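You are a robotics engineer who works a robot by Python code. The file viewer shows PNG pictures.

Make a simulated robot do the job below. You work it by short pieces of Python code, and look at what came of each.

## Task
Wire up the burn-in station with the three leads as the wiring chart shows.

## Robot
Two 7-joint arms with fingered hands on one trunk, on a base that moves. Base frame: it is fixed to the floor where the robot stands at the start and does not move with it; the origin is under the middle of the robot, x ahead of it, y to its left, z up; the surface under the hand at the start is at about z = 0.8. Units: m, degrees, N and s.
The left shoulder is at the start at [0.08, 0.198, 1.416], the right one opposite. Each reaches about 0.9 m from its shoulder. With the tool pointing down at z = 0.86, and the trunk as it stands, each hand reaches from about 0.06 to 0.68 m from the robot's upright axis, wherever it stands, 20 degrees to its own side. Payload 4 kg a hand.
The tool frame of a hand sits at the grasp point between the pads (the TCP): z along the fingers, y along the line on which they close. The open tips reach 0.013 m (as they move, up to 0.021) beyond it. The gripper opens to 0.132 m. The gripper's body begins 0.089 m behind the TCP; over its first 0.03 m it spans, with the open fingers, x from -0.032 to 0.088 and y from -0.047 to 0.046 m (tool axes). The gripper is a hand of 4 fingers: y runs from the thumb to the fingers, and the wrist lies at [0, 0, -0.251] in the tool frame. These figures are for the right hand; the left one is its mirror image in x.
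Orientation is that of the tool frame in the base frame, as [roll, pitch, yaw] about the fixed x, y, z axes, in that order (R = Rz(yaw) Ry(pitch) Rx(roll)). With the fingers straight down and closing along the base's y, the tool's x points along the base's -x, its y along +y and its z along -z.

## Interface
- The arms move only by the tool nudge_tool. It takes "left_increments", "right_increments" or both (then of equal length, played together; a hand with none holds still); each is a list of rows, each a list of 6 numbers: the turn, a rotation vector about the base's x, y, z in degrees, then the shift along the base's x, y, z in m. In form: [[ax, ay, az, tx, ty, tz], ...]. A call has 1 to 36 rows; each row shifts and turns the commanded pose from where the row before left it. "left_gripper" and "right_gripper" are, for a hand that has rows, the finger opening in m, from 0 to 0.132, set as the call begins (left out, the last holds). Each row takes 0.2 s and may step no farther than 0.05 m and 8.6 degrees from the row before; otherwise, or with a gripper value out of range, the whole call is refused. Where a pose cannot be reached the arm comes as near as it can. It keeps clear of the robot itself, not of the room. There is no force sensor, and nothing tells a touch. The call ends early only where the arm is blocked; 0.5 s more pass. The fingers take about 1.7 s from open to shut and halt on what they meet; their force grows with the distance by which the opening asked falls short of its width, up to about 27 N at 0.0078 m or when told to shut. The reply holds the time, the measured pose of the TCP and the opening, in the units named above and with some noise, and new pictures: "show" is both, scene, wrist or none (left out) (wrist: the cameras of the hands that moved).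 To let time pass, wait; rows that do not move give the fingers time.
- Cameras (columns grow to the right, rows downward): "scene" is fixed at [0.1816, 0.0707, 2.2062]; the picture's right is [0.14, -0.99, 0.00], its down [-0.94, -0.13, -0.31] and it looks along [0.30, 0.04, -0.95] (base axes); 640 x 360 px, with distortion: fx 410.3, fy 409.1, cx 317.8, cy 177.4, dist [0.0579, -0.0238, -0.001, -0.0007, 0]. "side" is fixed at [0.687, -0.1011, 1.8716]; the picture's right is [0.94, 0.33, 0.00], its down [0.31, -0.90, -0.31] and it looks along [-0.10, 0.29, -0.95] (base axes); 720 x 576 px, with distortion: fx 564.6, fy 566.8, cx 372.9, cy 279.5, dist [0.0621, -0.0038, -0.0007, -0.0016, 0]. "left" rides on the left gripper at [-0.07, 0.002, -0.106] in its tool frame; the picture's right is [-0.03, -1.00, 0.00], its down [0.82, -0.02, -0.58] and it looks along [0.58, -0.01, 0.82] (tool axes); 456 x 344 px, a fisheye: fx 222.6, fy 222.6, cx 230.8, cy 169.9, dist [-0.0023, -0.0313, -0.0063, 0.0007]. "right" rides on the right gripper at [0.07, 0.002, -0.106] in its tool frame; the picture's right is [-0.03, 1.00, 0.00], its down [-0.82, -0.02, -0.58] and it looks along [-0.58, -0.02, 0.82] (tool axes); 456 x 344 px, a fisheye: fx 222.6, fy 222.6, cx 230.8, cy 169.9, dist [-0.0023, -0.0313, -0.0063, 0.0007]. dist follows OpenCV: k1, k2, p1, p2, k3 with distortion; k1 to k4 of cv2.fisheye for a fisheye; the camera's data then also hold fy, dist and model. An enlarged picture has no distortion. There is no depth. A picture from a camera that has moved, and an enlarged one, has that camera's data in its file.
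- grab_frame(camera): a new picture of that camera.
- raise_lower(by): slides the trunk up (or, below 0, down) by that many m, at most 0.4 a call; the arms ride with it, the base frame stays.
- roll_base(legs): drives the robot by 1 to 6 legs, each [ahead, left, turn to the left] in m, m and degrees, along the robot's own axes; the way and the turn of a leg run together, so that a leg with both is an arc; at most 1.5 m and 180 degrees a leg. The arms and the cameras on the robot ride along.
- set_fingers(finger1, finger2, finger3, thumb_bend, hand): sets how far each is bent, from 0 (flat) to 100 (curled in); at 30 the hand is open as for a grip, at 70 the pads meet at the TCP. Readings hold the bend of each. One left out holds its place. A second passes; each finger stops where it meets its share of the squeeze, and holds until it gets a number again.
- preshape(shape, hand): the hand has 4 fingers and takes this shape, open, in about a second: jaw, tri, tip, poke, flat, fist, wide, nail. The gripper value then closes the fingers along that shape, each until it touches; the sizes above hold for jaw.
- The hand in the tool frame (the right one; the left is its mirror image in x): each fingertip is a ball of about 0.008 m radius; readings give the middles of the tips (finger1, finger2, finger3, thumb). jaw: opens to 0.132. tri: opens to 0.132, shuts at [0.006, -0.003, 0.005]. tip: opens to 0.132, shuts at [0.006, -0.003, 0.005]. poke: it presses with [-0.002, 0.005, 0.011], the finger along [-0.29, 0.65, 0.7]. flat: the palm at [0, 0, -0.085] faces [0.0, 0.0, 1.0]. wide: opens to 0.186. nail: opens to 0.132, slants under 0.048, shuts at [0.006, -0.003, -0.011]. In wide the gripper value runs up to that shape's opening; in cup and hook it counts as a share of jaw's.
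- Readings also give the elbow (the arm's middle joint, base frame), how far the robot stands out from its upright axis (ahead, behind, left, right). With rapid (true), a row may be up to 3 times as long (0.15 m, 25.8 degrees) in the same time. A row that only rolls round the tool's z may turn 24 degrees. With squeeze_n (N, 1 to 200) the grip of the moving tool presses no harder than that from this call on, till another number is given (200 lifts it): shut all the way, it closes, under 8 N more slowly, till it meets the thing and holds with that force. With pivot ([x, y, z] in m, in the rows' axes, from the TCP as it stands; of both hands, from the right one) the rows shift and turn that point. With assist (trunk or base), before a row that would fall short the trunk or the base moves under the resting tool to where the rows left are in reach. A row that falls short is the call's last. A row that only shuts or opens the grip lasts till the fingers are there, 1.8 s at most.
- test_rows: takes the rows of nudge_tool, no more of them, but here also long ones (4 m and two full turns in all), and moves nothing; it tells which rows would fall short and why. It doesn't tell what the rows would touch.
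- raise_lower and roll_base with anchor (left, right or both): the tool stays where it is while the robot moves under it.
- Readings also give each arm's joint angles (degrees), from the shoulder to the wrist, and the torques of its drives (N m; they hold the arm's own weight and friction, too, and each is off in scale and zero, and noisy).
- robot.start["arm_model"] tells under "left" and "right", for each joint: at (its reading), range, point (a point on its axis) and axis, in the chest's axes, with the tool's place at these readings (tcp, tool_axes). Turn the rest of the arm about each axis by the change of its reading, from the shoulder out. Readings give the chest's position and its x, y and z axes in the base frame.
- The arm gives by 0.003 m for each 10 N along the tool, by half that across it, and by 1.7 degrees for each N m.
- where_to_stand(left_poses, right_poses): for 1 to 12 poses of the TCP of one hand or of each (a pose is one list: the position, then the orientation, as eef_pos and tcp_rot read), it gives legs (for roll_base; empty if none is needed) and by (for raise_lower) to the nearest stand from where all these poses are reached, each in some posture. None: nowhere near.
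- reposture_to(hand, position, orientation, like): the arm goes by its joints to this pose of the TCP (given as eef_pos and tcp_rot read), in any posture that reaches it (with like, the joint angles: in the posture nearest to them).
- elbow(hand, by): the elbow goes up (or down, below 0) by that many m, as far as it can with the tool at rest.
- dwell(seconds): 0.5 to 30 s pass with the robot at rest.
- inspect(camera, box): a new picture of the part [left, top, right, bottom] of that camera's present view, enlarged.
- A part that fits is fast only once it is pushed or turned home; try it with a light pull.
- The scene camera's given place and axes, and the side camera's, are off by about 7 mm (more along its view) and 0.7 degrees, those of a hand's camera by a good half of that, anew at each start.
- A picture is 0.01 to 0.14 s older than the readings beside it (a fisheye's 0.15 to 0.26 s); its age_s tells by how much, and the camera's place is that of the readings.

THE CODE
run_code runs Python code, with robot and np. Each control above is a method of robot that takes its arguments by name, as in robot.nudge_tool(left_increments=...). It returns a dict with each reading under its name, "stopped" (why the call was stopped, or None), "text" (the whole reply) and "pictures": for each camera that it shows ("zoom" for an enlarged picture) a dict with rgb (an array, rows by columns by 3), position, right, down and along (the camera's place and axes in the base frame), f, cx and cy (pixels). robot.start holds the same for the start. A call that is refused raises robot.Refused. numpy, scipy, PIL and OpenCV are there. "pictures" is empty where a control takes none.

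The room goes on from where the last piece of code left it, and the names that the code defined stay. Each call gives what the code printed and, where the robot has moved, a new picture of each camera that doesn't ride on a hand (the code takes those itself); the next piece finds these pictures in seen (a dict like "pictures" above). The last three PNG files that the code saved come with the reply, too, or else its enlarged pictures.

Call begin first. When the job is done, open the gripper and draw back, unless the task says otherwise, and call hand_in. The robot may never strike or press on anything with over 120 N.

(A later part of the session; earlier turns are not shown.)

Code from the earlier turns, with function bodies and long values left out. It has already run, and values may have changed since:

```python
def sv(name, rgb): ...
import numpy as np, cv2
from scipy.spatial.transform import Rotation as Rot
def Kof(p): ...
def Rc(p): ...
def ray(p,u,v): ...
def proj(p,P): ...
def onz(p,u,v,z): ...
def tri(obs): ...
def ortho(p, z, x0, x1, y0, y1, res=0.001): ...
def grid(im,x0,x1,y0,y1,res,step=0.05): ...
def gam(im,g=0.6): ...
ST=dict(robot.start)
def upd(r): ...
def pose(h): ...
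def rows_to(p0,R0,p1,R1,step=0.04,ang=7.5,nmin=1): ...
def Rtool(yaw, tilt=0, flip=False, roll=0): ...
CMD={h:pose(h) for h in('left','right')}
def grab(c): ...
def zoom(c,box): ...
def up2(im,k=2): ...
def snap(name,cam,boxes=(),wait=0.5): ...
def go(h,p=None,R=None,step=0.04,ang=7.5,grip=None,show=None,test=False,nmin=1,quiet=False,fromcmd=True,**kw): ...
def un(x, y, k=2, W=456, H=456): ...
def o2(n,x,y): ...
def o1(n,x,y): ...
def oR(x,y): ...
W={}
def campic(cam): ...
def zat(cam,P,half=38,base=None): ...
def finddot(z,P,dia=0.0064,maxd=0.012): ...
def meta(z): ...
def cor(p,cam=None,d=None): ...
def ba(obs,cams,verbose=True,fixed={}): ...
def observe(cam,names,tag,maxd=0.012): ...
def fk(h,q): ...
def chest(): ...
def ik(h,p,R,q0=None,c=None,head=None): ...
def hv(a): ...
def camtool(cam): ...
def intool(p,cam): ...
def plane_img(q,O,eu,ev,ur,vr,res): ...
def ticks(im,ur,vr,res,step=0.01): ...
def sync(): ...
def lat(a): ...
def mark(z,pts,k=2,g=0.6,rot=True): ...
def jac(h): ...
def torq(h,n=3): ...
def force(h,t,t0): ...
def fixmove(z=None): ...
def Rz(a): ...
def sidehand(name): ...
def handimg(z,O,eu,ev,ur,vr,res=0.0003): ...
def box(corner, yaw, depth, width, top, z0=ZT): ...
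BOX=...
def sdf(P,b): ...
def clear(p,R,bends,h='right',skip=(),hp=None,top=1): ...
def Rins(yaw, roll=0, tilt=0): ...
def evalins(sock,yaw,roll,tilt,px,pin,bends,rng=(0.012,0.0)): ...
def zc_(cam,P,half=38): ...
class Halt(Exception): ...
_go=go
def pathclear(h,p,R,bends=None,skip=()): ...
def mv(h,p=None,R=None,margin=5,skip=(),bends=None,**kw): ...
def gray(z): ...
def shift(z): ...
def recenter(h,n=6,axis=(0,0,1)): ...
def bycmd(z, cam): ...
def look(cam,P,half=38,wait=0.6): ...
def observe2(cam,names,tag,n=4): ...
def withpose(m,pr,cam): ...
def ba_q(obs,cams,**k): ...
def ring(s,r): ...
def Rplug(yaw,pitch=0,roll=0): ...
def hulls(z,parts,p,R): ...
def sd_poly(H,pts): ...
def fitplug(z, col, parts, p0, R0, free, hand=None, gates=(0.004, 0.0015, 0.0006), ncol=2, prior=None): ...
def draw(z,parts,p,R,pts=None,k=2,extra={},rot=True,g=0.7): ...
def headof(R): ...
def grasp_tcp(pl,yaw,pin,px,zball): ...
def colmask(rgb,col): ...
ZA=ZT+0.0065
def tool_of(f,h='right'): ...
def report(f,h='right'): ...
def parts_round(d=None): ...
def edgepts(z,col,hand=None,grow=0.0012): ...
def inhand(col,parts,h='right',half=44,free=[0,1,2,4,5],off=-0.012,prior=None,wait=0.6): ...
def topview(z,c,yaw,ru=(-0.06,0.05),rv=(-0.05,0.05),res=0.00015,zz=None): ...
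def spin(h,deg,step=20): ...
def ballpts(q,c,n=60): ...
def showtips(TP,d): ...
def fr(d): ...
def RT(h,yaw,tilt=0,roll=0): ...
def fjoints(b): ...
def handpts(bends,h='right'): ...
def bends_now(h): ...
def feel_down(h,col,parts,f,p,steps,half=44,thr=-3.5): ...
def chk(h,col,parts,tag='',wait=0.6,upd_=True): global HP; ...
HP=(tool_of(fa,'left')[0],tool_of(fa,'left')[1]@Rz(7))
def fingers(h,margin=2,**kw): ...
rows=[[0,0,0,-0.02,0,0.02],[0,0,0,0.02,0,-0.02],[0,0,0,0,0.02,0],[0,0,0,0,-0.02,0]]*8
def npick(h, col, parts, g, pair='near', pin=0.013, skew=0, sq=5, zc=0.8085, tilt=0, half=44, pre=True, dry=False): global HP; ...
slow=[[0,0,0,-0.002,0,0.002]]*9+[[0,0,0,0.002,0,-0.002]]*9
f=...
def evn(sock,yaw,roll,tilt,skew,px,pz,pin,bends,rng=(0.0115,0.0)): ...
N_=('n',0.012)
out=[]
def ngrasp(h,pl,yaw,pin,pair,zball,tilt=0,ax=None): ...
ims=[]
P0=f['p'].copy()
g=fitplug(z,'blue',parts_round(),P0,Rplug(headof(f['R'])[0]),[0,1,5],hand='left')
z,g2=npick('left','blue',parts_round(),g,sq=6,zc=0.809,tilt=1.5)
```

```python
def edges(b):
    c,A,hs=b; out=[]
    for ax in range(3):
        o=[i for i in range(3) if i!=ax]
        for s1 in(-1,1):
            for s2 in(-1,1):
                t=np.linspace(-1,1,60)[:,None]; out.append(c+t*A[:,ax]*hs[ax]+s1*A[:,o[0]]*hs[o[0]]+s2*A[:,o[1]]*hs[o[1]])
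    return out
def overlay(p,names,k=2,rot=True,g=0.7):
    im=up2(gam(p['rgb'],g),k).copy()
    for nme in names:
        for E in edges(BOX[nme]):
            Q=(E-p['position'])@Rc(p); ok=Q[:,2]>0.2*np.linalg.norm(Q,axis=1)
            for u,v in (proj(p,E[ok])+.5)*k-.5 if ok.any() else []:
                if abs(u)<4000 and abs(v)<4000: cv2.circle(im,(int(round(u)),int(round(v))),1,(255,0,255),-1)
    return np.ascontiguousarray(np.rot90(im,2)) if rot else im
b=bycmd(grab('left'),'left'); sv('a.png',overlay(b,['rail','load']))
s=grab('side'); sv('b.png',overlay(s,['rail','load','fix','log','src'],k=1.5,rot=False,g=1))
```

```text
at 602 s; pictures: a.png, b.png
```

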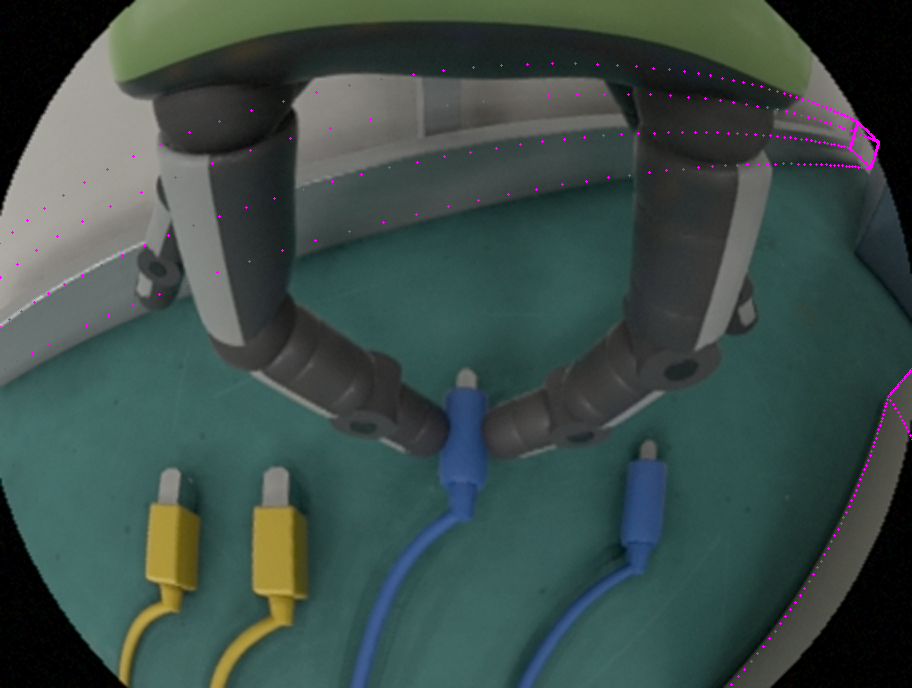

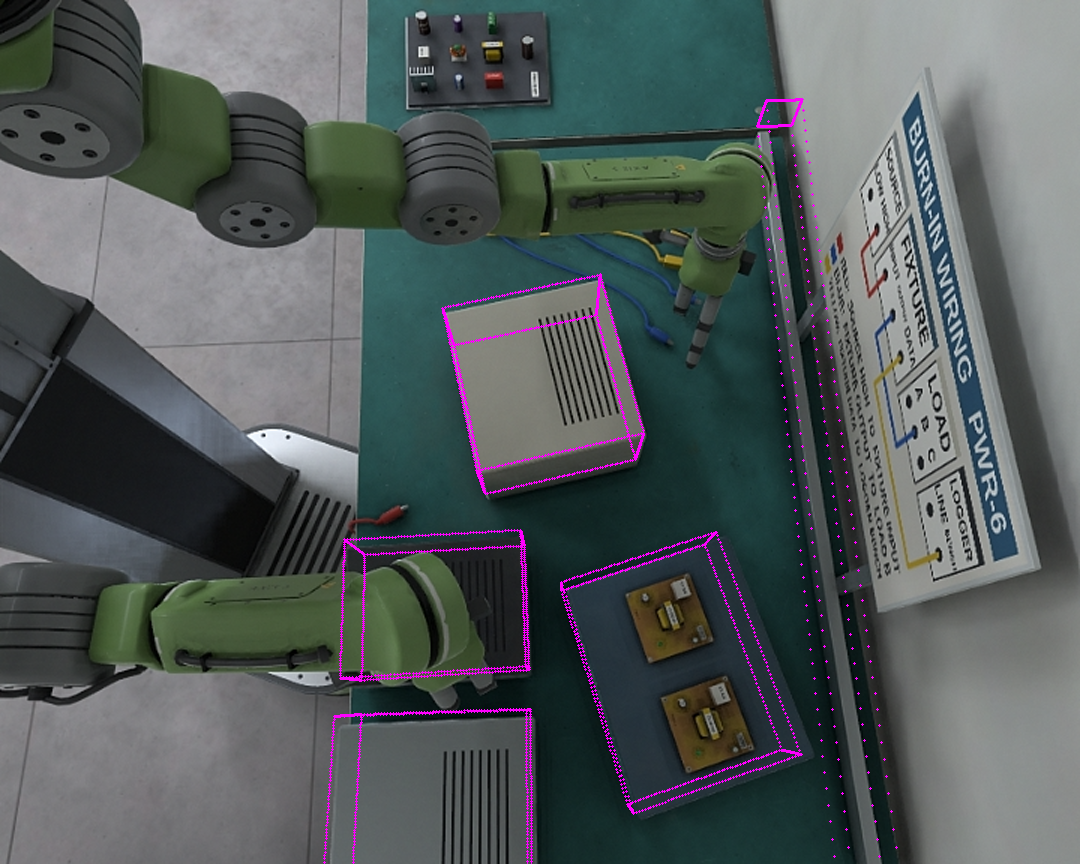

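```python
BOX['rail']=box(np.array([0.5244,-0.3721,0])-lat(20)*1+hv(20)*0.543,20,0.05,1,0.848)
BOX['chart']=box(np.array([0.5244,-0.3721,0])-lat(20)*2+hv(20)*0.585,20,0.2,2.5,1.6)
ims=[]
for i in range(8):
    r=fingers('left',finger2=55,finger3=55)
    if min(r['left_bend'][1:3])>52: break
print(ST['left_bend'])
def place_pose(h,Pfront,R):   # TCP pose that puts the held plug's front at Pfront
    return np.array(Pfront)-R@HP[0]
R=RT('left',5,15); pL=place_pose('left',[0.722,0.535,0.8165],R); print(ik('left',pL,R),ik('left',pL+[0,0,0.07],R),clear(pL,R,bends_now('left'),'left',top=3))
SLOW=dict(step=0.008,ang=2.0)
mv('left',CMD['left'][0]+[-0.01,0,0.06],RT('left',0,10),**SLOW); chk('left','blue',parts_round(),'up')
mv('left',pL+[-0.015,0,0.06],R,**SLOW); chk('left','blue',parts_round(),'over')
mv('left',pL,R,margin=0,**SLOW); chk('left','blue',parts_round(),'down')
sv('a.png',np.rot90(up2(gam(grab('left')['rgb'],0.7)),2))
```

```text
[66.0, 27.0, 42.0, 69.0]
(array([  36.,   51.,    6.,   18.,   29.,  -74., -103.]), np.float64(0.0), np.float64(0.0)) (array([ 36.,  38.,  28.,  22.,  34., -90., -95.]), np.float64(0.0), np.float64(0.0)) [(3.2, 'rail', 'f3.2'), (8.4, 'table', 'f1.2'), (45.2, 'chart', 'f3.2')]
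left at [0.6847 0.4524 0.8924] err mm [-0.9 -0.2  0. ] rot err [0.1 0.3 0.2] w 0.0078 q [29.4, 14.4, 50.2, 31.8, 38.3, -106.3, -85.4] t 612.4 
up   in tool: front mm [-5.68  2.69  9.23] axis [ 0.999  0.017 -0.028] pitch(up+) 1.6 n 441 rms 0.14
     tips [ 14.6   6.2  74.3   6.6 -52.7   9.3  -9.5   4.9]
left at [0.7087 0.5393 0.888 ] err mm [-1.4  1.2  1.6] rot err [ 0.3 -0.2  0.4] w 0.0077 q [36.6, 30.9, 34.4, 24.6, 35.0, -91.5, -95.1] t 616.0 
over   in tool: front mm [-5.76  2.7   9.4 ] axis [ 1.     0.016 -0.007] pitch(up+) 0.4 n 440 rms 0.14
     tips [ 14.6   6.2  74.3   6.6 -52.7   9.3  -9.5   4.9]
left at [0.7249 0.538  0.8266] err mm [-0.2 -0.1  0.2] rot err [0.2 0.1 0.1] w 0.0077 q [35.5, 47.1, 11.5, 17.7, 29.1, -74.6, -102.4] t 618.6 
down   in tool: front mm [-5.9   2.62 10.03] axis [0.998 0.007 0.056] pitch(up+) -3.2 n 429 rms 0.15
     tips [ 14.6   6.2  74.3   6.6 -52.7   9.3  -9.5   4.9]
at 619 s; pictures: scene, side, a.png
```

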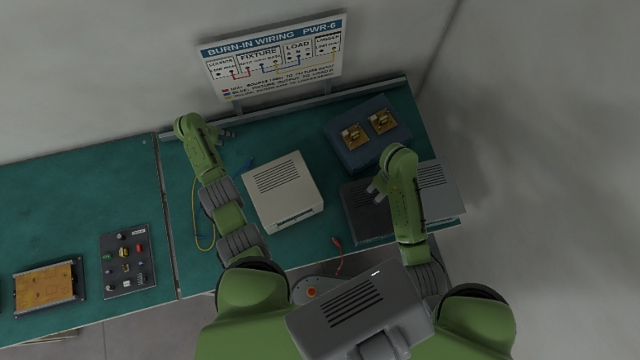

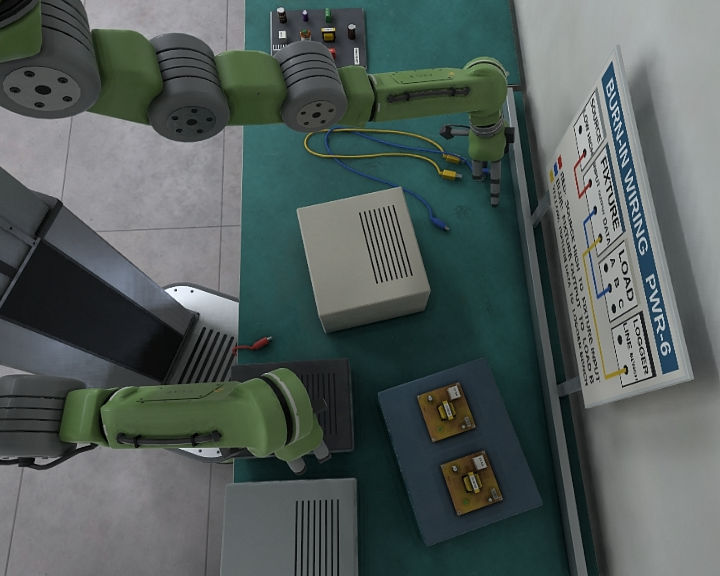

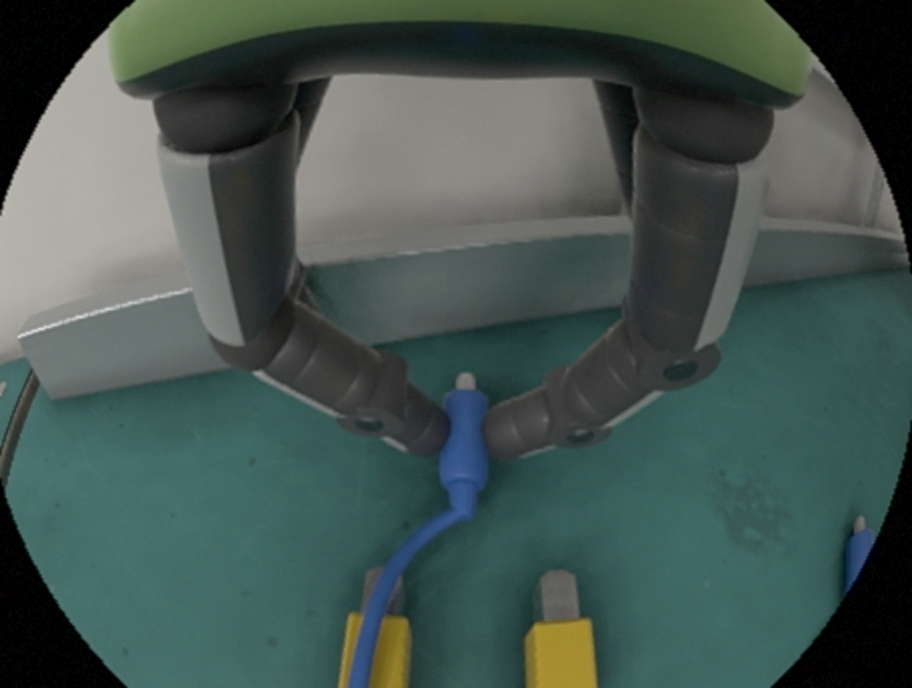

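```python
mv('left',pL+[0.003,-0.021,0.001],R,margin=0,**SLOW)
sv('a.png',np.rot90(up2(gam(grab('left')['rgb'],0.7)),2))
upd(robot.set_fingers(finger1=60,thumb_bend=60,hand='left')); upd(robot.set_fingers(finger1=60,thumb_bend=60,hand='left')); print(ST['left_bend'])
mv('left',CMD['left'][0]+[-0.015,0,0.06],margin=0,step=0.015)
upd(robot.preshape(shape='jaw',hand='left'))
mv('left',[0.50,0.62,1.0],RT('left',0))
upd(robot.dwell(seconds=0.5)); z=zoom('side',[290,90,510,266]); sv('b.png',gam(z['rgb'],0.8))
```

```text
left at [0.7276 0.5172 0.8282] err mm [-0.5  0.1  0.8] rot err [0.2 0.  0.1] w 0.0077 q [33.5, 39.4, 19.6, 20.4, 29.6, -78.0, -98.5] t 620.2 
[60.0, 27.0, 45.0, 60.0]
left at [0.7122 0.5156 0.8887] err mm [-0.9 -1.5  1.3] rot err [0.2 0.  0.1] w 0.0337 q [34.4, 27.3, 38.1, 25.8, 35.1, -93.0, -92.2] t 624.0 
left at [0.4998 0.6196 0.999 ] err mm [-0.2 -0.4 -1. ] rot err [ 0.  -0.4  0.3] w 0.1321 q [54.1, 15.4, 67.2, 23.4, 50.1, -134.1, -94.0] t 627.1
at 628 s; pictures: scene, side, a.png, b.png
```

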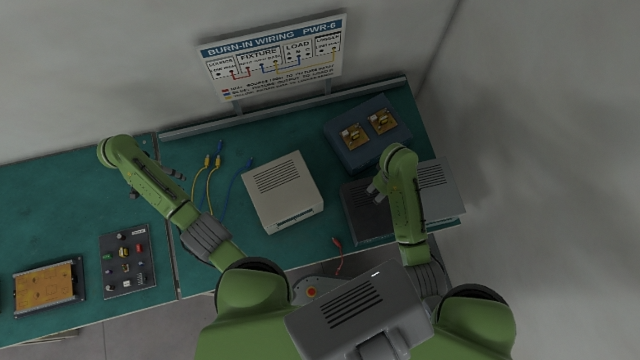

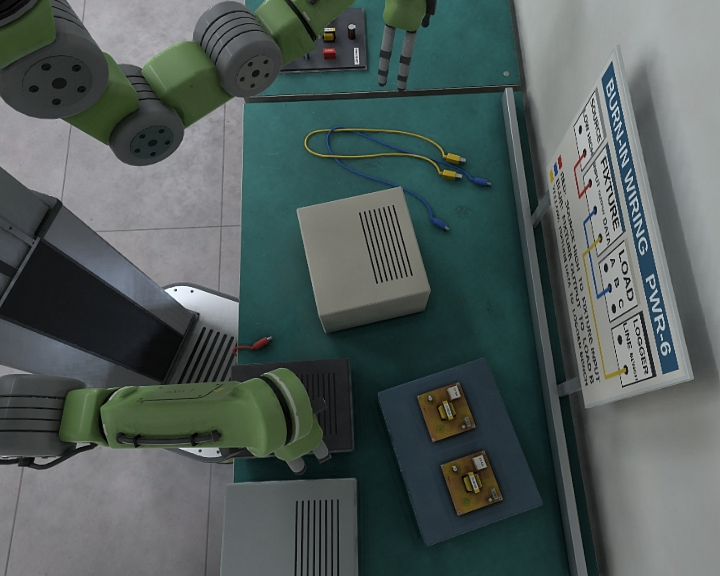

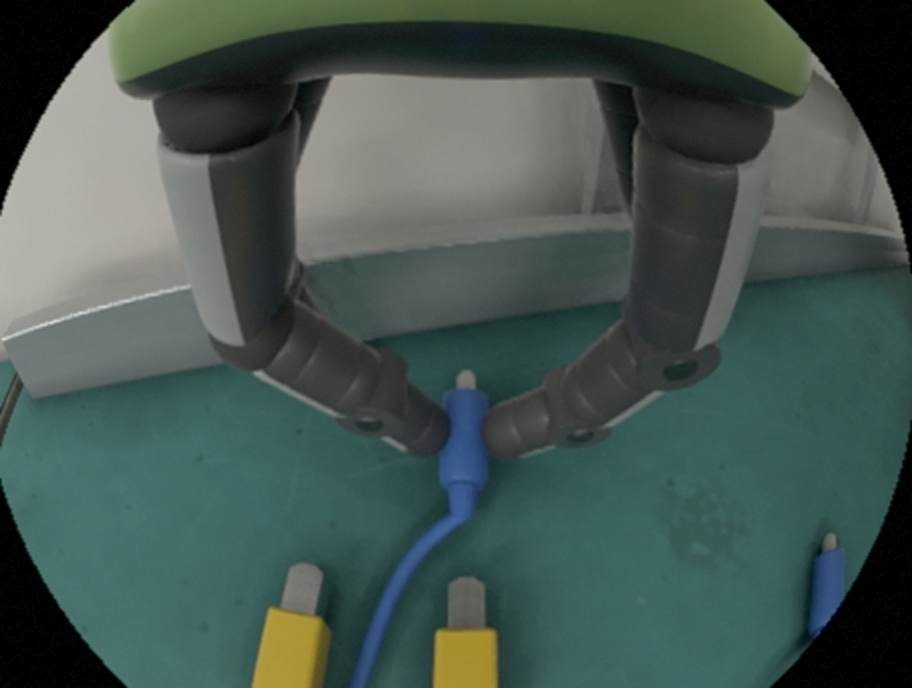

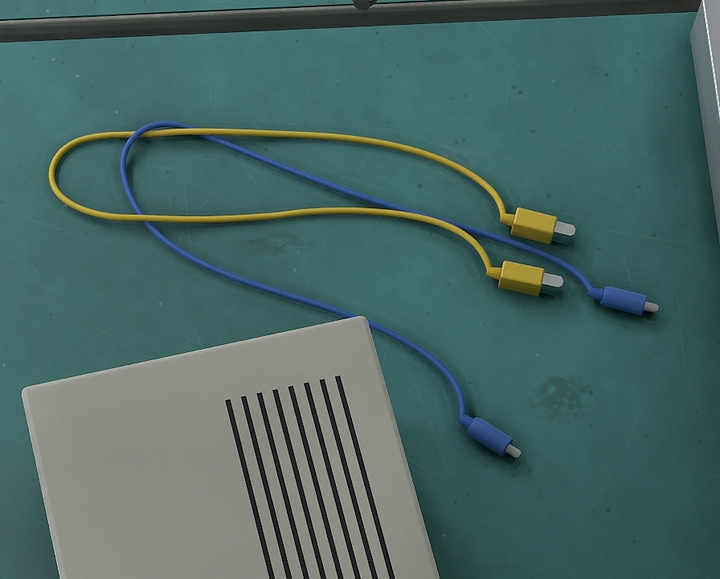

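```python
upd(robot.nudge_tool(right_increments=[[0]*6],right_gripper=0.021)); 
mv('right',[0.45,0.07,0.975],Rtool(60)); recenter('right',8)
z=look('right',[0.41,0.047,ZA],45); g=fitplug(z,'red',parts_round(),np.array([0.417,0.057,ZA]),Rplug(50),[0,1,5],hand='right'); print(g['p'],headof(g['R']),g['n'],g['rms'])
g5=fitplug(z,'red',parts_round(),g['p'],g['R'],[0,1,2,4,5],hand='right'); print(g5['p'],headof(g5['R']),g5['n'],g5['rms'])
yw=headof(g['R'])[0]
for sk in [8,12,16,20]:
    for pin in [0.011,0.013]:
        p,R=ngrasp('right',g['p'],yw+sk,pin,'near',0.8085,ax=hv(yw)); print(sk,pin,clear(p,R,bends_now('right'),top=3)[1:],ik('right',p,R)[0])
sv('a.png',draw(z,parts_round(),g['p'],g['R'],g['pts']))
b=bycmd(grab('right'),'right'); sv('b.png',overlay(b,['log','load']))
```

```text
right at [0.4476 0.0719 0.9761] err mm [-2.4  1.9  1.1] rot err [-0.2  0.2  0.3] w 0.0211 q [-46.4, -29.6, 85.4, 57.6, 118.4, 149.7, 14.5] t 629.9 
recenter [-0.6  1.1 -0.6] [-0.2   0.35  0.25] sd [0.9 0.7 0.5]
[0.4164 0.0582 0.8068] (np.float64(49.282992771594984), np.float64(0.0)) 230 0.16353649310953833
[0.4168 0.0581 0.8102] (np.float64(48.53895099803726), np.float64(7.307222089839206)) 231 0.1389246893185593
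8 0.011 [(2.9, 'log', 'f4.0'), (47.2, 'load', 'blk')] [-49. -27.  58.  61. 143. 112.  45.]
8 0.013 [(2.0, 'log', 'f4.0'), (49.1, 'load', 'blk')] [-49. -28.  58.  61. 143. 112.  45.]
12 0.011 [(5.3, 'log', 'f4.0'), (49.1, 'load', 'blk')] [-49. -27.  59.  61. 143. 112.  41.]
12 0.013 [(4.4, 'log', 'f4.0'), (51.0, 'load', 'blk')] [-49. -28.  59.  61. 143. 112.  41.]
16 0.011 [(4.7, 'log', 'cam'), (49.3, 'load', 'f3.0')] [-49. -28.  59.  60. 144. 112.  37.]
16 0.013 [(5.3, 'log', 'cam'), (51.2, 'load', 'palm')] [-49. -28.  59.  61. 143. 112.  37.]
20 0.011 [(0.1, 'log', 'cam'), (46.5, 'load', 'f3.0')] [-49. -28.  59.  60. 144. 112.  34.]
20 0.013 [(1.9, 'log', 'cam'), (48.5, 'load', 'f3.0')] [-49. -28.  59.  60. 144. 112.  34.]
at 635 s; pictures: scene, side, a.png, b.png
```

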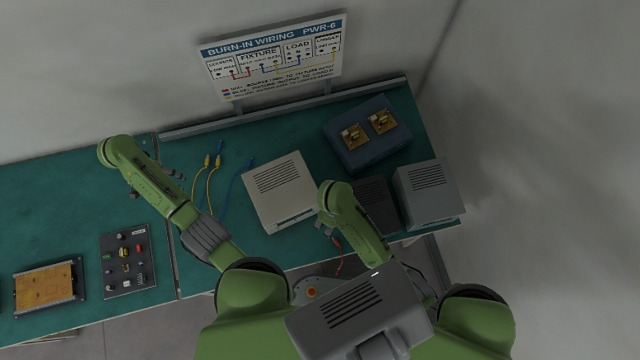

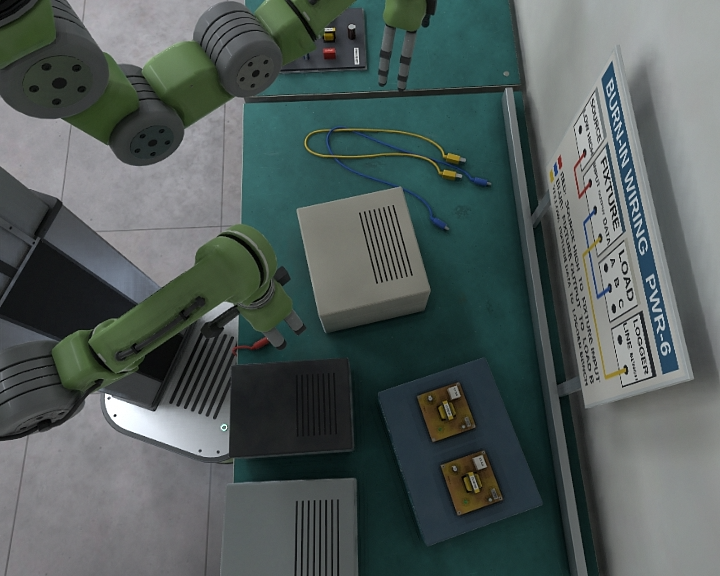

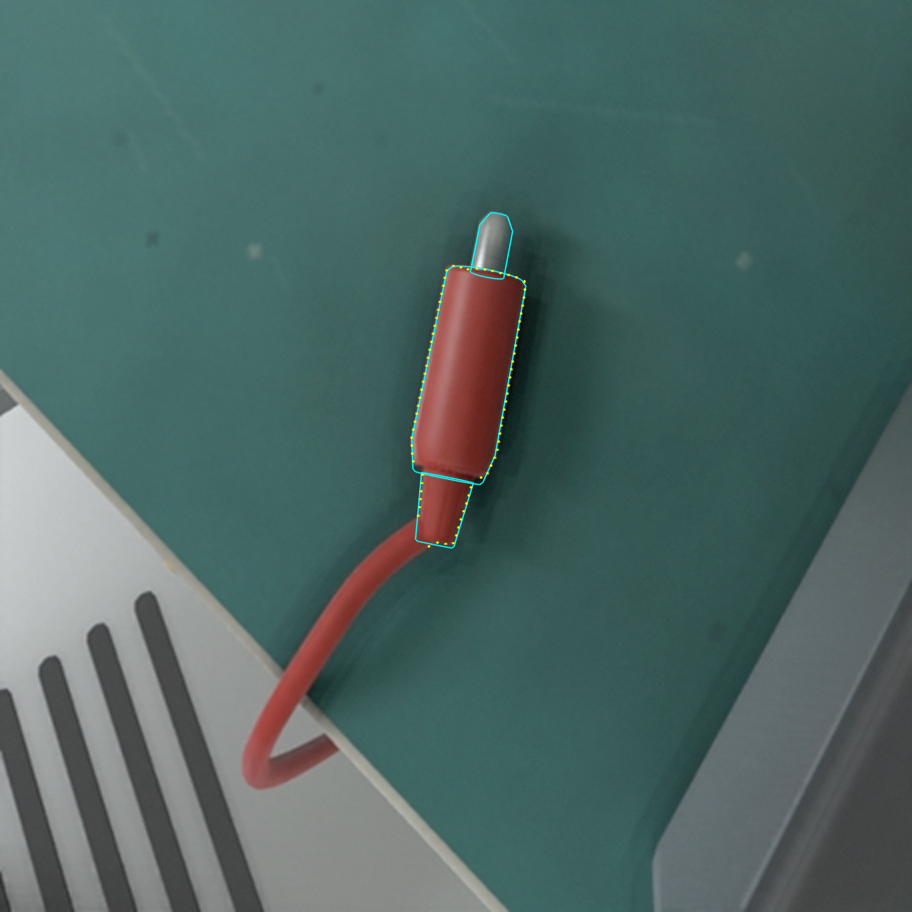

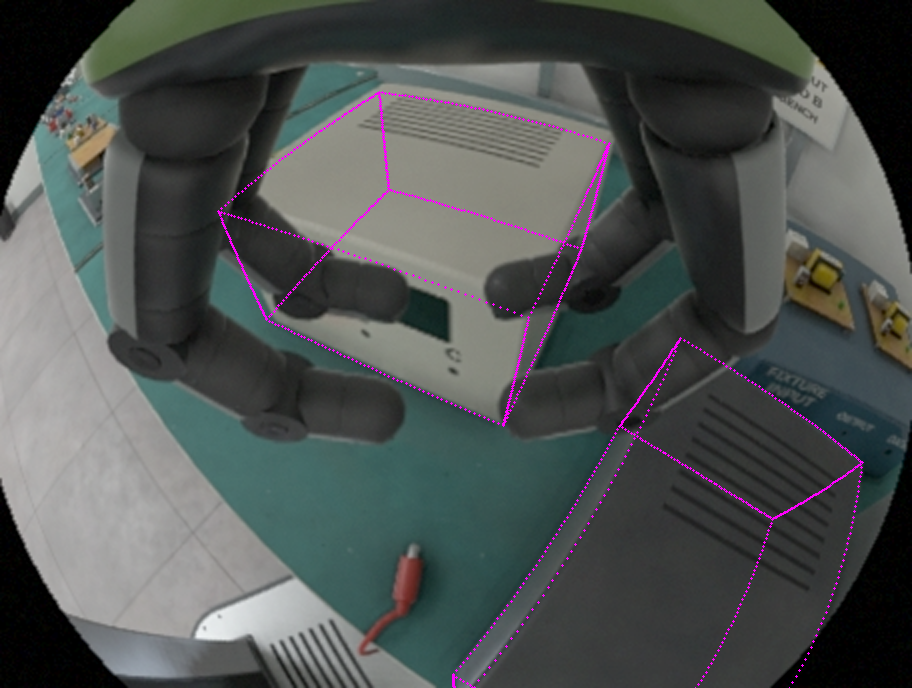

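```python
p,R=ngrasp('right',g['p'],yw+13,0.013,'near',0.8085,ax=hv(yw))
mv('right',p+[0,0,0.13],R); mv('right',p+[0,0,0.05],R,margin=2,step=0.015)
z,fa=npick('right','red',parts_round(),g,skew=13,dry=True)
sv('a.png',draw(z,parts_round(),fa['p'],fa['R'],fa['pts']))
```

```text
right at [0.4152 0.0657 0.9302] err mm [-1.1  1.4  2.7] rot err [ 0.2 -0.1  0.1] w 0.0211 q [-49.4, -34.1, 75.4, 69.0, 124.4, 142.3, 21.3] t 636.1 
right at [0.415  0.0626 0.8472] err mm [-1.3 -1.7 -0.3] rot err [0.2 0.1 0.1] w 0.0211 q [-49.2, -28.6, 58.5, 71.5, 135.4, 126.5, 32.0] t 637.6 
  in tool: front mm [ 4.7  -2.39 10.7 ] axis [-0.975 -0.221 -0.   ] pitch(up+) 0.0 n 575 rms 0.12
  in tool: front mm [ 5.91 -1.27 -3.3 ] axis [-0.975 -0.222 -0.   ] pitch(up+) 0.0 n 644 rms 0.14
1.5 [ 0.   0.2 -0.2] meas z 0.7996 plug in tool [ 4.67 -3.21 -7.93] tips z [-0.0108 -0.0107 -0.011  -0.0109]
0.3 [ 0.1 -0.1  0.2] meas z 0.7983 plug in tool [ 4.39 -3.08 -9.53] tips z [-0.0108 -0.0107 -0.011  -0.0109]
-0.9 [-0.6 -0.4  0.3] meas z 0.798 plug in tool [ 3.93 -3.03 -9.4 ] tips z [-0.0108 -0.0107 -0.011  -0.0109]
-2.1 [-0.7 -0.9 -1.2] meas z 0.7977 plug in tool [ 3.88 -2.87 -9.87] tips z [-0.0108 -0.0107 -0.011  -0.0111]
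-3.3 [ 0.6  0.6 -4.8] meas z 0.7978 plug in tool [ 3.93 -3.08 -9.68] tips z [-0.0108 -0.0109 -0.011  -0.0111]
at 647 s; pictures: scene, side, a.png
```

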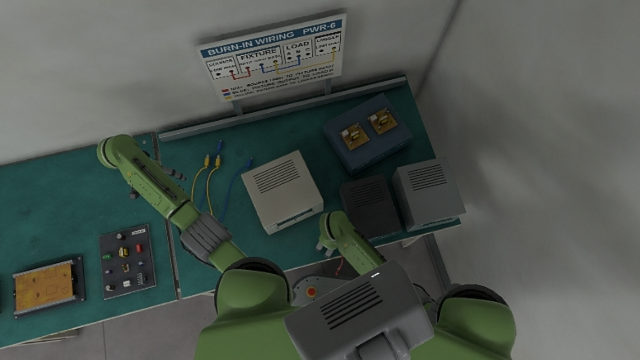

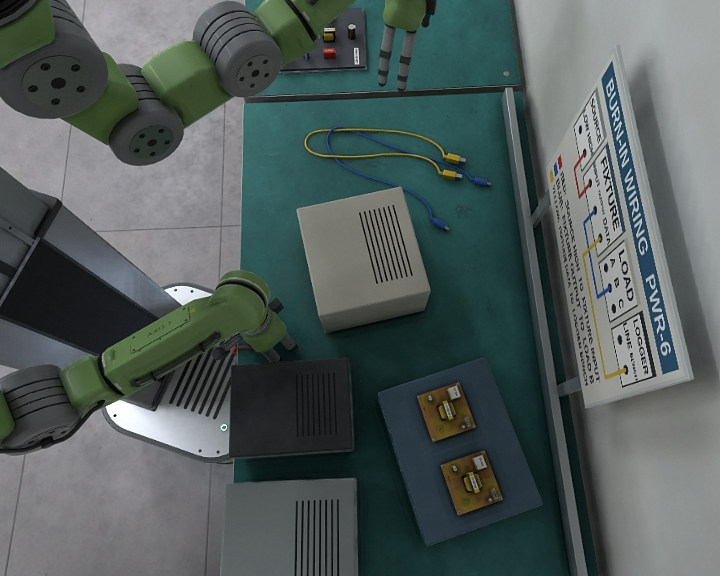

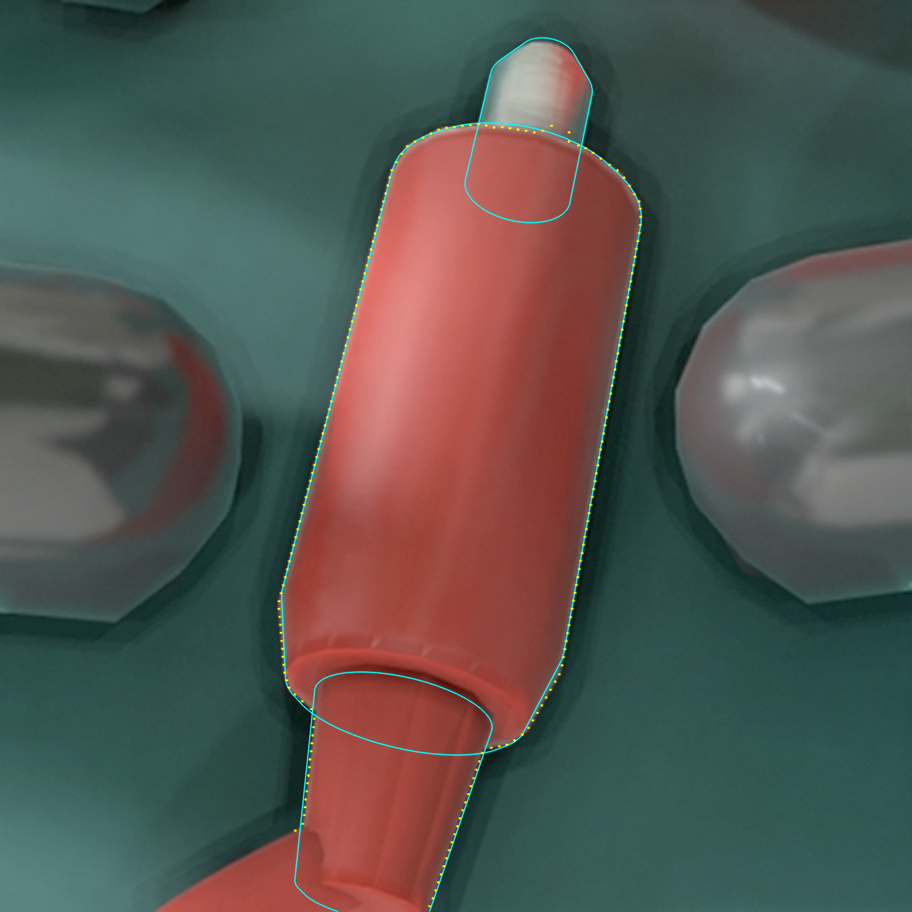

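```python
ims=[]
upd(robot.nudge_tool(right_increments=[[0]*6],right_gripper=0.0,squeeze_n=8)); HP=(HP[0]+[0,0.0015,0],HP[1]@Rz(6))
chk('right','red',parts_round(),'shut',1.0)
_go('right',CMD['right'][0]+[0.002,0.002,0.009],step=0.003,quiet=True)
mv('right',CMD['right'][0]+[0.02,0.02,0.015],margin=1,step=0.004); chk('right','red',parts_round(),'in')
q=None
for P,R in [([0.45,0.09,0.96],Rtool(55)),([0.54,0.09,1.10],Rtool(45,15)),([0.60,0.09,1.22],Rtool(40,35)),([0.66,0.10,1.33],Rtool(40,50)),([0.72,0.12,1.33],Rtool(40,50)),([0.72,0.12,1.2],Rtool(40,35))]:
    o=ik('right',P,R,q0=q); q=o[0]; print(P,o)
print(ST['chest position'],ST['trunk travel left (down, up)'])
sv('a.png',np.concatenate(ims,1))
```

```text
shut   in tool: front mm [  4.4   -2.66 -10.41] axis [-0.982 -0.188 -0.021] pitch(up+) 1.2 n 375 rms 0.10
     tips [ 12.3 -12.2   5.2 -12.6  -6.2 -12.3 -12.3 -12.3]
right at [0.4364 0.0864 0.8179] err mm [ 0.1 -0.9 -0.3] rot err [ 0.1  0.  -0.3] w 0.0049 q [-49.1, -18.9, 50.8, 65.4, 139.4, 119.7, 36.0] t 651.5 
in   in tool: front mm [ 4.14 -2.22 -9.81] axis [-0.985 -0.159 -0.072] pitch(up+) 4.1 n 378 rms 0.10
     tips [ 11.8 -10.8   5.2 -12.6  -6.2 -12.3 -12.3 -12.3]
[0.45, 0.09, 0.96] (array([-48., -25.,  81.,  55., 122., 145.,  25.]), np.float64(0.0), np.float64(0.0))
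[0.54, 0.09, 1.1] (array([-39., -16.,  92.,  53., 120., 150.,  23.]), np.float64(0.0), np.float64(0.0))
[0.6, 0.09, 1.22] (array([-33.,  -7.,  89.,  63., 128., 143.,  30.]), np.float64(0.0), np.float64(0.0))
[0.66, 0.1, 1.33] (array([-28.,  12.,  81.,  61., 141., 133.,  36.]), np.float64(0.0), np.float64(0.0))
[0.72, 0.12, 1.33] (array([-27.,  26.,  70.,  53., 147., 123.,  40.]), np.float64(0.0), np.float64(0.0))
[0.72, 0.12, 1.2] (array([-28.,  21.,  65.,  48., 144., 124.,  38.]), np.float64(0.0), np.float64(0.0))
[0.1142, 0.0027, 1.3487] [-0.762, 0.078]
at 652 s; pictures: scene, side, a.png
```

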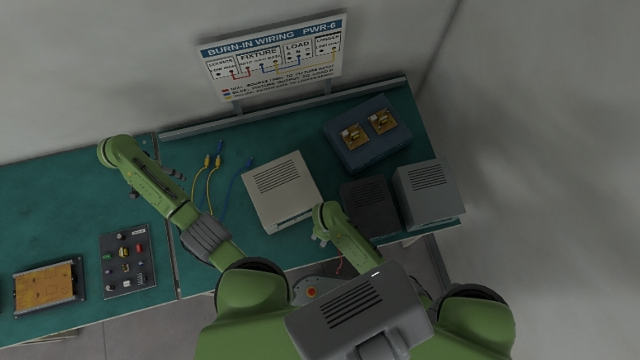

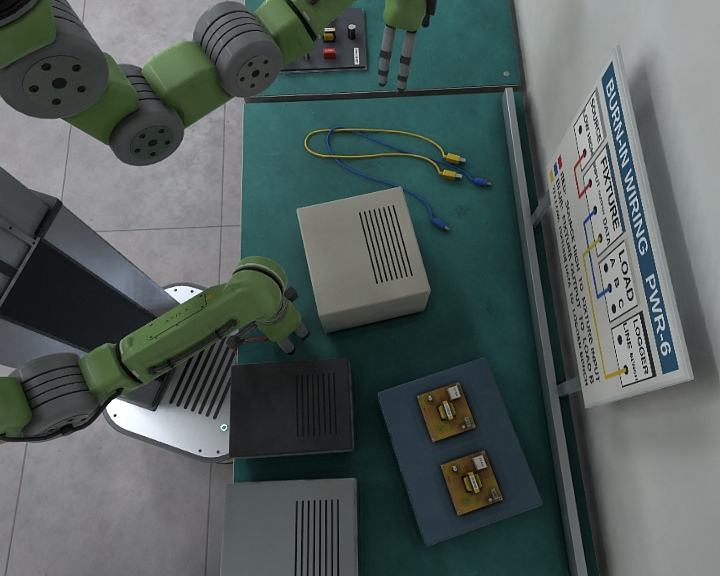

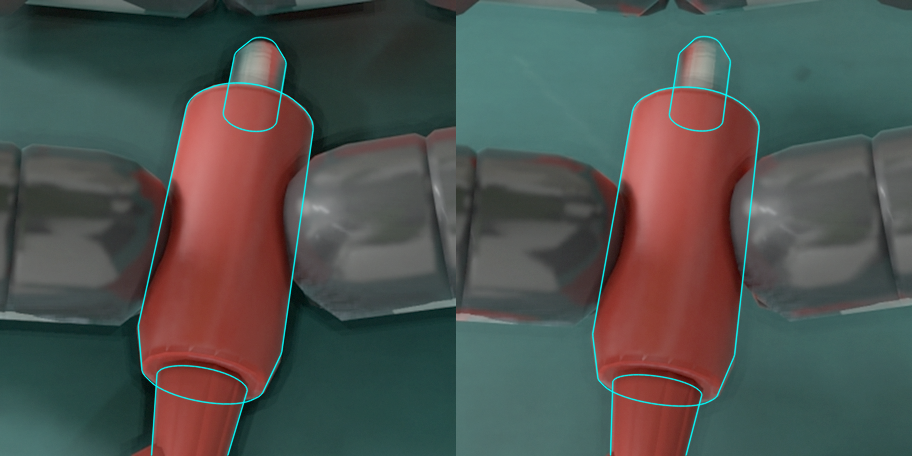

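```python
def sm(h,p=None,R=None,v=0.006,w=1.5,margin=4,skip=(),quiet=True):
    p0,R0=CMD[h]; p=p0 if p is None else np.array(p,float); R=R0 if R is None else R
    c=pathclear(h,p,R,None,skip)
    if c[0]<margin: raise Halt('clearance %s'%(c,))
    rv=Rot.from_matrix(R@R0.T).as_rotvec(degrees=True); d=p-p0
    n=max(np.linalg.norm(d)/v,np.linalg.norm(rv)/w); k=int(np.ceil(n/30)) or 1; m=int(min(36,np.ceil(n/k)+6)) if n>1.5 else 3
    wts=np.minimum(1,np.minimum(np.arange(1,m+1),np.arange(m,0,-1))/5.0); wts=np.sin(wts*np.pi/2)**2; wts/=wts.sum()
    for j in range(k):
        r=upd(robot.nudge_tool(**{h+'_increments':[list(map(float,np.r_[rv,d]*x/k)) for x in wts]}))
        t=(j+1)/k; pt=p0+d*t; Rt=Rot.from_rotvec(rv*t,degrees=True).as_matrix()@R0; pm,Rm=pose(h)
        extra=[l for l in r['text'].split('\n') if not any(l.startswith(x) for x in('clock','left_','right_','trunk travel','robot x','stands out','chest ','left joints','right joints'))]
        if r['stopped'] or extra or np.linalg.norm(pm-pt)>0.012:
            CMD[h]=(pm,Rm); raise Halt('move fell short %s %s %s'%(r['stopped'],extra,np.round((pm-pt)*1000,1)))
        CMD[h]=(pt,Rt)
    if not quiet: print(h,'at',pm,ST[h+'_joint angles'],ST['clock'])
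def offset(h):
    ft=np.array(ST[h+'_fingertips']); px=HP[0]-HP[1][:,0]*0.013; i=[0,3] if abs(px[0]-ft[0,0])<abs(px[0]-ft[1,0]) else [1,2]
    s=(ft[i,0].mean()-HP[0][0])/HP[1][0,0]; q=HP[0]+HP[1][:,0]*s
    return (q[2]-ft[i,2].mean())*1000,-s*1000
ims=[]
for P,R in [([0.45,0.09,0.96],Rtool(55)),([0.53,0.09,1.10],Rtool(45,18)),([0.59,0.09,1.22],Rtool(40,35))]:
    sm('right',P,R,margin=3); chk('right','red',parts_round(),str(P)); o=offset('right'); print('   offset, pin',np.round(o,1))
    if o[0]>3.6: break
sv('a.png',np.concatenate(ims,1))
sv('b.png',gam(zoom('scene',[270,160,430,300])['rgb'],0.6))
```

```text
[0.45, 0.09, 0.96]   in tool: front mm [  4.09  -2.17 -10.25] axis [-0.98  -0.122 -0.16 ] pitch(up+) 9.2 n 389 rms 0.08
     tips [ 11.2 -12.    5.2 -12.6  -6.2 -12.3 -12.8 -10.8]
   offset, pin [ 3.4 14.2]
[0.53, 0.09, 1.1]   in tool: front mm [  4.23  -1.85 -10.3 ] axis [-0.975 -0.11  -0.193] pitch(up+) 11.1 n 368 rms 0.09
     tips [ 10.5 -11.7   5.2 -12.6  -6.2 -12.3 -11.9 -11.7]
   offset, pin [ 4.1 14.1]
at 667 s; pictures: scene, side, a.png, b.png
```

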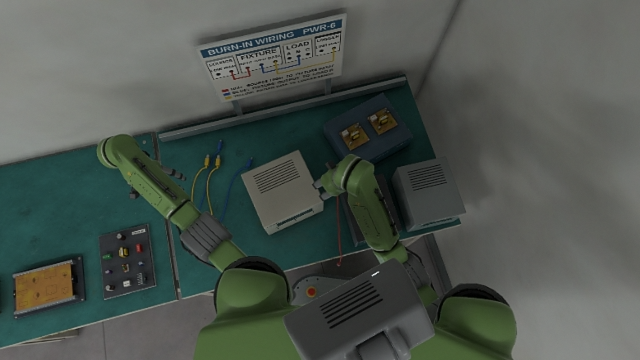

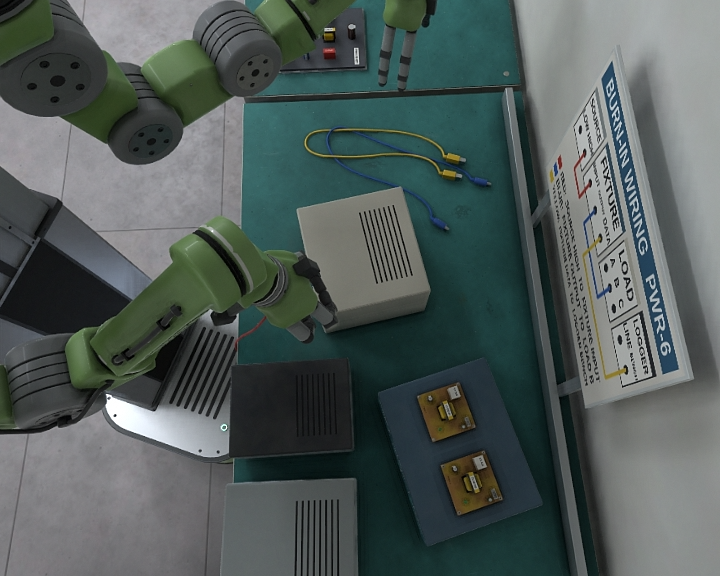

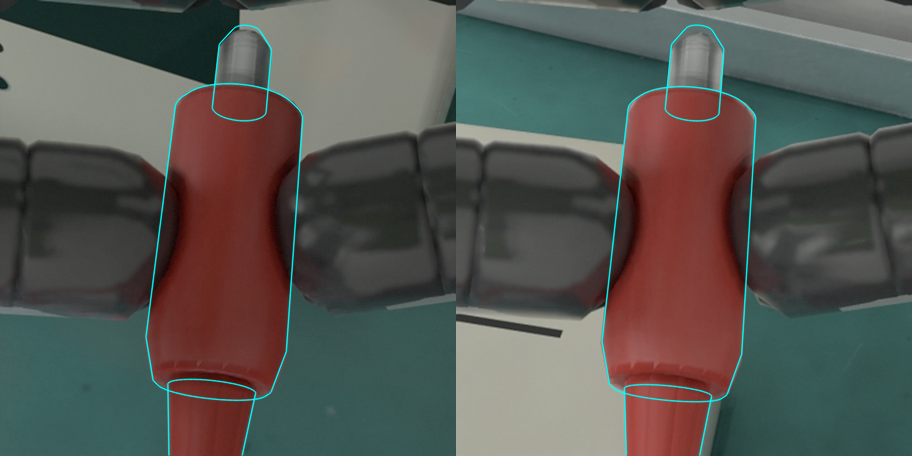

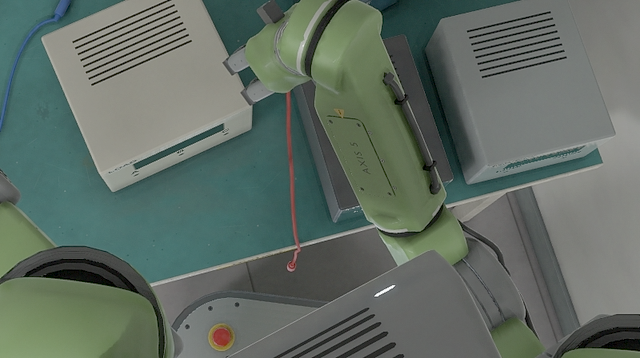

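```python
ims=[]
sm('right',[0.565,0.215,0.95],Rtool(50,2),v=0.007); chk('right','red',parts_round(),'over load'); print(np.round(offset('right'),1))
zt=0.92
sm('right',[0.565,0.215,zt-0.003+0.009],Rtool(50,1),margin=2,v=0.003)
t0=torq('right',2)
upd(robot.nudge_tool(right_increments=[[0]*6],right_gripper=0.0,squeeze_n=3))
p=CMD['right'][0].copy()
for i in range(1,12):
    _go('right',p-[0,0,0.0015*i],quiet=True); F=force('right',torq('right',1),t0); z,f=inhand('red',parts_round(),wait=0); HP=tool_of(f)
    print(i,np.round(F,1),ST['right_eef_pos'][2],np.round(offset('right'),1),np.array(ST['right_fingertips'])[:,2])
    if F[2]<-6: break
sv('a.png',draw(z,parts_round(),f['p'],f['R'],None,k=1.5))
```

```text
over load   in tool: front mm [ 3.92 -1.22 -9.15] axis [-0.984 -0.088 -0.155] pitch(up+) 8.9 n 372 rms 0.11
     tips [ 10.5 -11.7   5.2 -12.6  -6.2 -12.3 -11.9 -11.7]
[ 4.8 14.3]
  in tool: front mm [ 4.44 -1.1  -8.5 ] axis [-0.996 -0.087  0.015] pitch(up+) -0.9 n 371 rms 0.10
1 [ 0.1 -0.6 -1. ] 0.9282 [ 2.3 13.6] [-0.0103 -0.0111 -0.0109 -0.0117]
  in tool: front mm [ 4.19 -0.84 -9.03] axis [-0.996 -0.086  0.015] pitch(up+) -0.8 n 384 rms 0.10
2 [-1.3 -0.7 -1.7] 0.9258 [ 3.1 14.2] [-0.0119 -0.0111 -0.0109 -0.0128]
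  in tool: front mm [ 4.31 -0.82 -9.67] axis [-0.996 -0.084  0.019] pitch(up+) -1.1 n 383 rms 0.10
3 [-1.4 -0.5 -3.1] 0.9266 [ 2.4 14.1] [-0.0119 -0.0111 -0.0109 -0.0128]
  in tool: front mm [  4.43  -0.73 -10.12] axis [-0.996 -0.084  0.023] pitch(up+) -1.3 n 386 rms 0.11
4 [-1.8  0.  -5.7] 0.9262 [ 1.9 14. ] [-0.0119 -0.0111 -0.0109 -0.0128]
right at [0.5657 0.213  0.9272] err mm [ 0.7 -2.   8.7] rot err [ 0.4 -0.3 -0.3] w 0.0059 q [-47.6, 26.7, 34.9, 39.6, 137.0, 123.7, 44.8] t 684.2 BAD
  in tool: front mm [  4.55  -0.69 -10.33] axis [-0.996 -0.083  0.026] pitch(up+) -1.5 n 381 rms 0.10
5 [-2.  -0.4 -6.8] 0.9272 [ 1.7 13.9] [-0.0119 -0.0111 -0.0109 -0.0128]
at 685 s; pictures: scene, side, a.png
```

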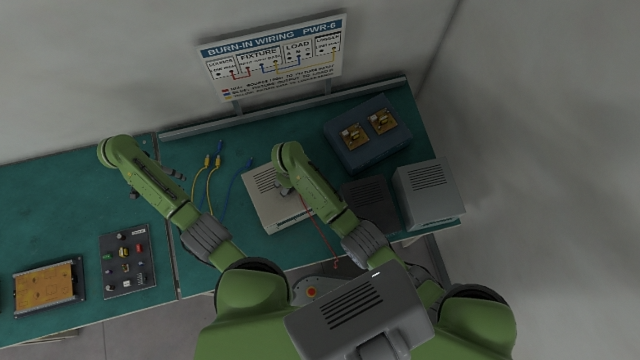

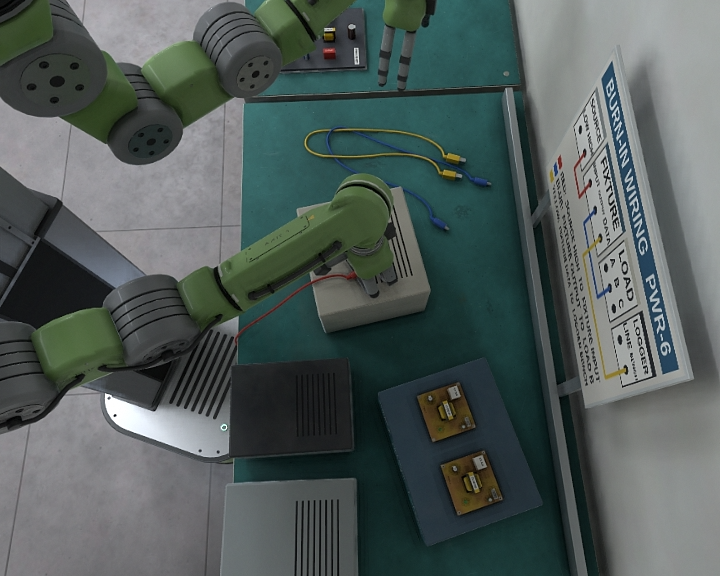

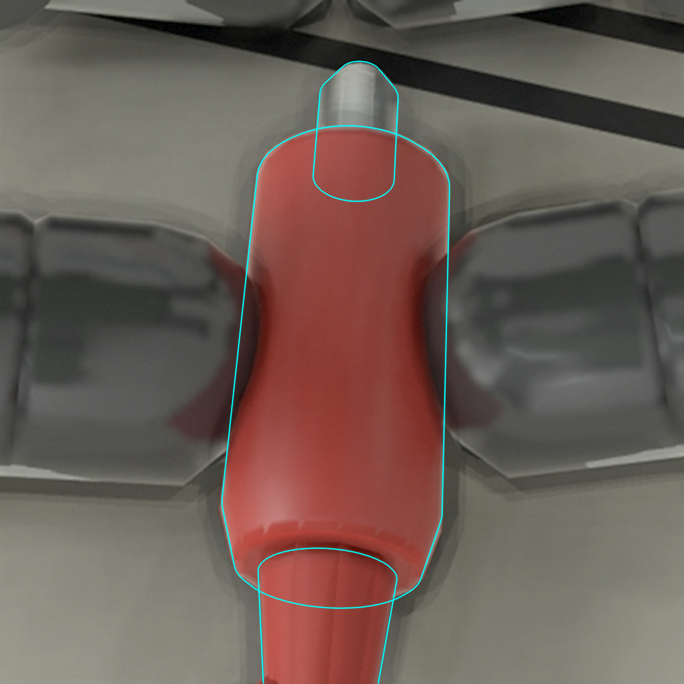

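```python
CMD['right']=(p-[0,0,0.0075],Rtool(50,1))
BOX['load']=box(W['B']-lat(32.3)*0.106,32.3,0.2,0.212,0.931)
def _go(h,p=None,R=None,step=0.04,ang=7.5,grip=None,nmin=1,quiet=False,**kw):
    p0,R0=CMD[h]; p=p0 if p is None else np.array(p,float); R=R0 if R is None else R
    rows=rows_to(p0,R0,p,R,step,ang,nmin); bad=False
    while rows and not bad:
        a={h+'_increments':rows[:36]}; rows=rows[36:]
        if grip is not None: a[h+'_gripper']=float(grip)
        r=upd(robot.nudge_tool(**a,**kw))
        extra=[l for l in r['text'].split('\n') if not any(l.startswith(k) for k in('clock','left_','right_','trunk travel','robot x','stands out','chest ','left joints','right joints'))]
        if extra: print('NOTE',extra)
        bad=bool(r['stopped'] or extra)
    pm,Rm=pose(h); re=Rot.from_matrix(Rm@R.T).as_rotvec(degrees=True); bad=bad or np.linalg.norm(pm-p)>0.025
    CMD[h]=(pm,Rm) if bad else (p,R); r['bad']=bad
    if not quiet or bad: print(h,'at',pm,'err mm',np.round((pm-p)*1000,1),'q',ST[h+'_joint angles'],'t',ST['clock'],'BAD' if bad else '')
    return r
upd(robot.nudge_tool(right_increments=[[0]*6],right_gripper=0.0,squeeze_n=5)); upd(robot.dwell(seconds=0.5))
_go('right',p+[0,0,0.008],step=0.003,quiet=True)
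ims=[]
for P,R in [([0.60,0.20,1.10],Rtool(45,25)),([0.66,0.19,1.26],Rtool(40,45))]:
    sm('right',P,R,margin=-2,v=0.007); chk('right','red',parts_round(),str(P)); o=offset('right'); print('   offset, pin',np.round(o,1))
    if o[0]>4.2: break
sv('a.png',np.concatenate(ims,1))
sv('b.png',gam(zoom('side',[200,240,400,400])['rgb'],0.7))
```

```text
[0.6, 0.2, 1.1]   in tool: front mm [ 4.3  -0.46 -8.29] axis [-0.997 -0.044 -0.06 ] pitch(up+) 3.4 n 367 rms 0.11
     tips [ 12.  -10.6   6.7 -10.4  -6.1 -10.6 -12.1 -11.9]
   offset, pin [ 3.8 14. ]
[0.66, 0.19, 1.26]   in tool: front mm [ 4.16 -0.38 -7.89] axis [-0.997 -0.034 -0.072] pitch(up+) 4.2 n 386 rms 0.18
     tips [ 12.  -10.6   6.7 -10.4  -6.1 -10.6 -12.1 -11.9]
   offset, pin [ 4.4 14.2]
at 702 s; pictures: scene, side, a.png, b.png
```

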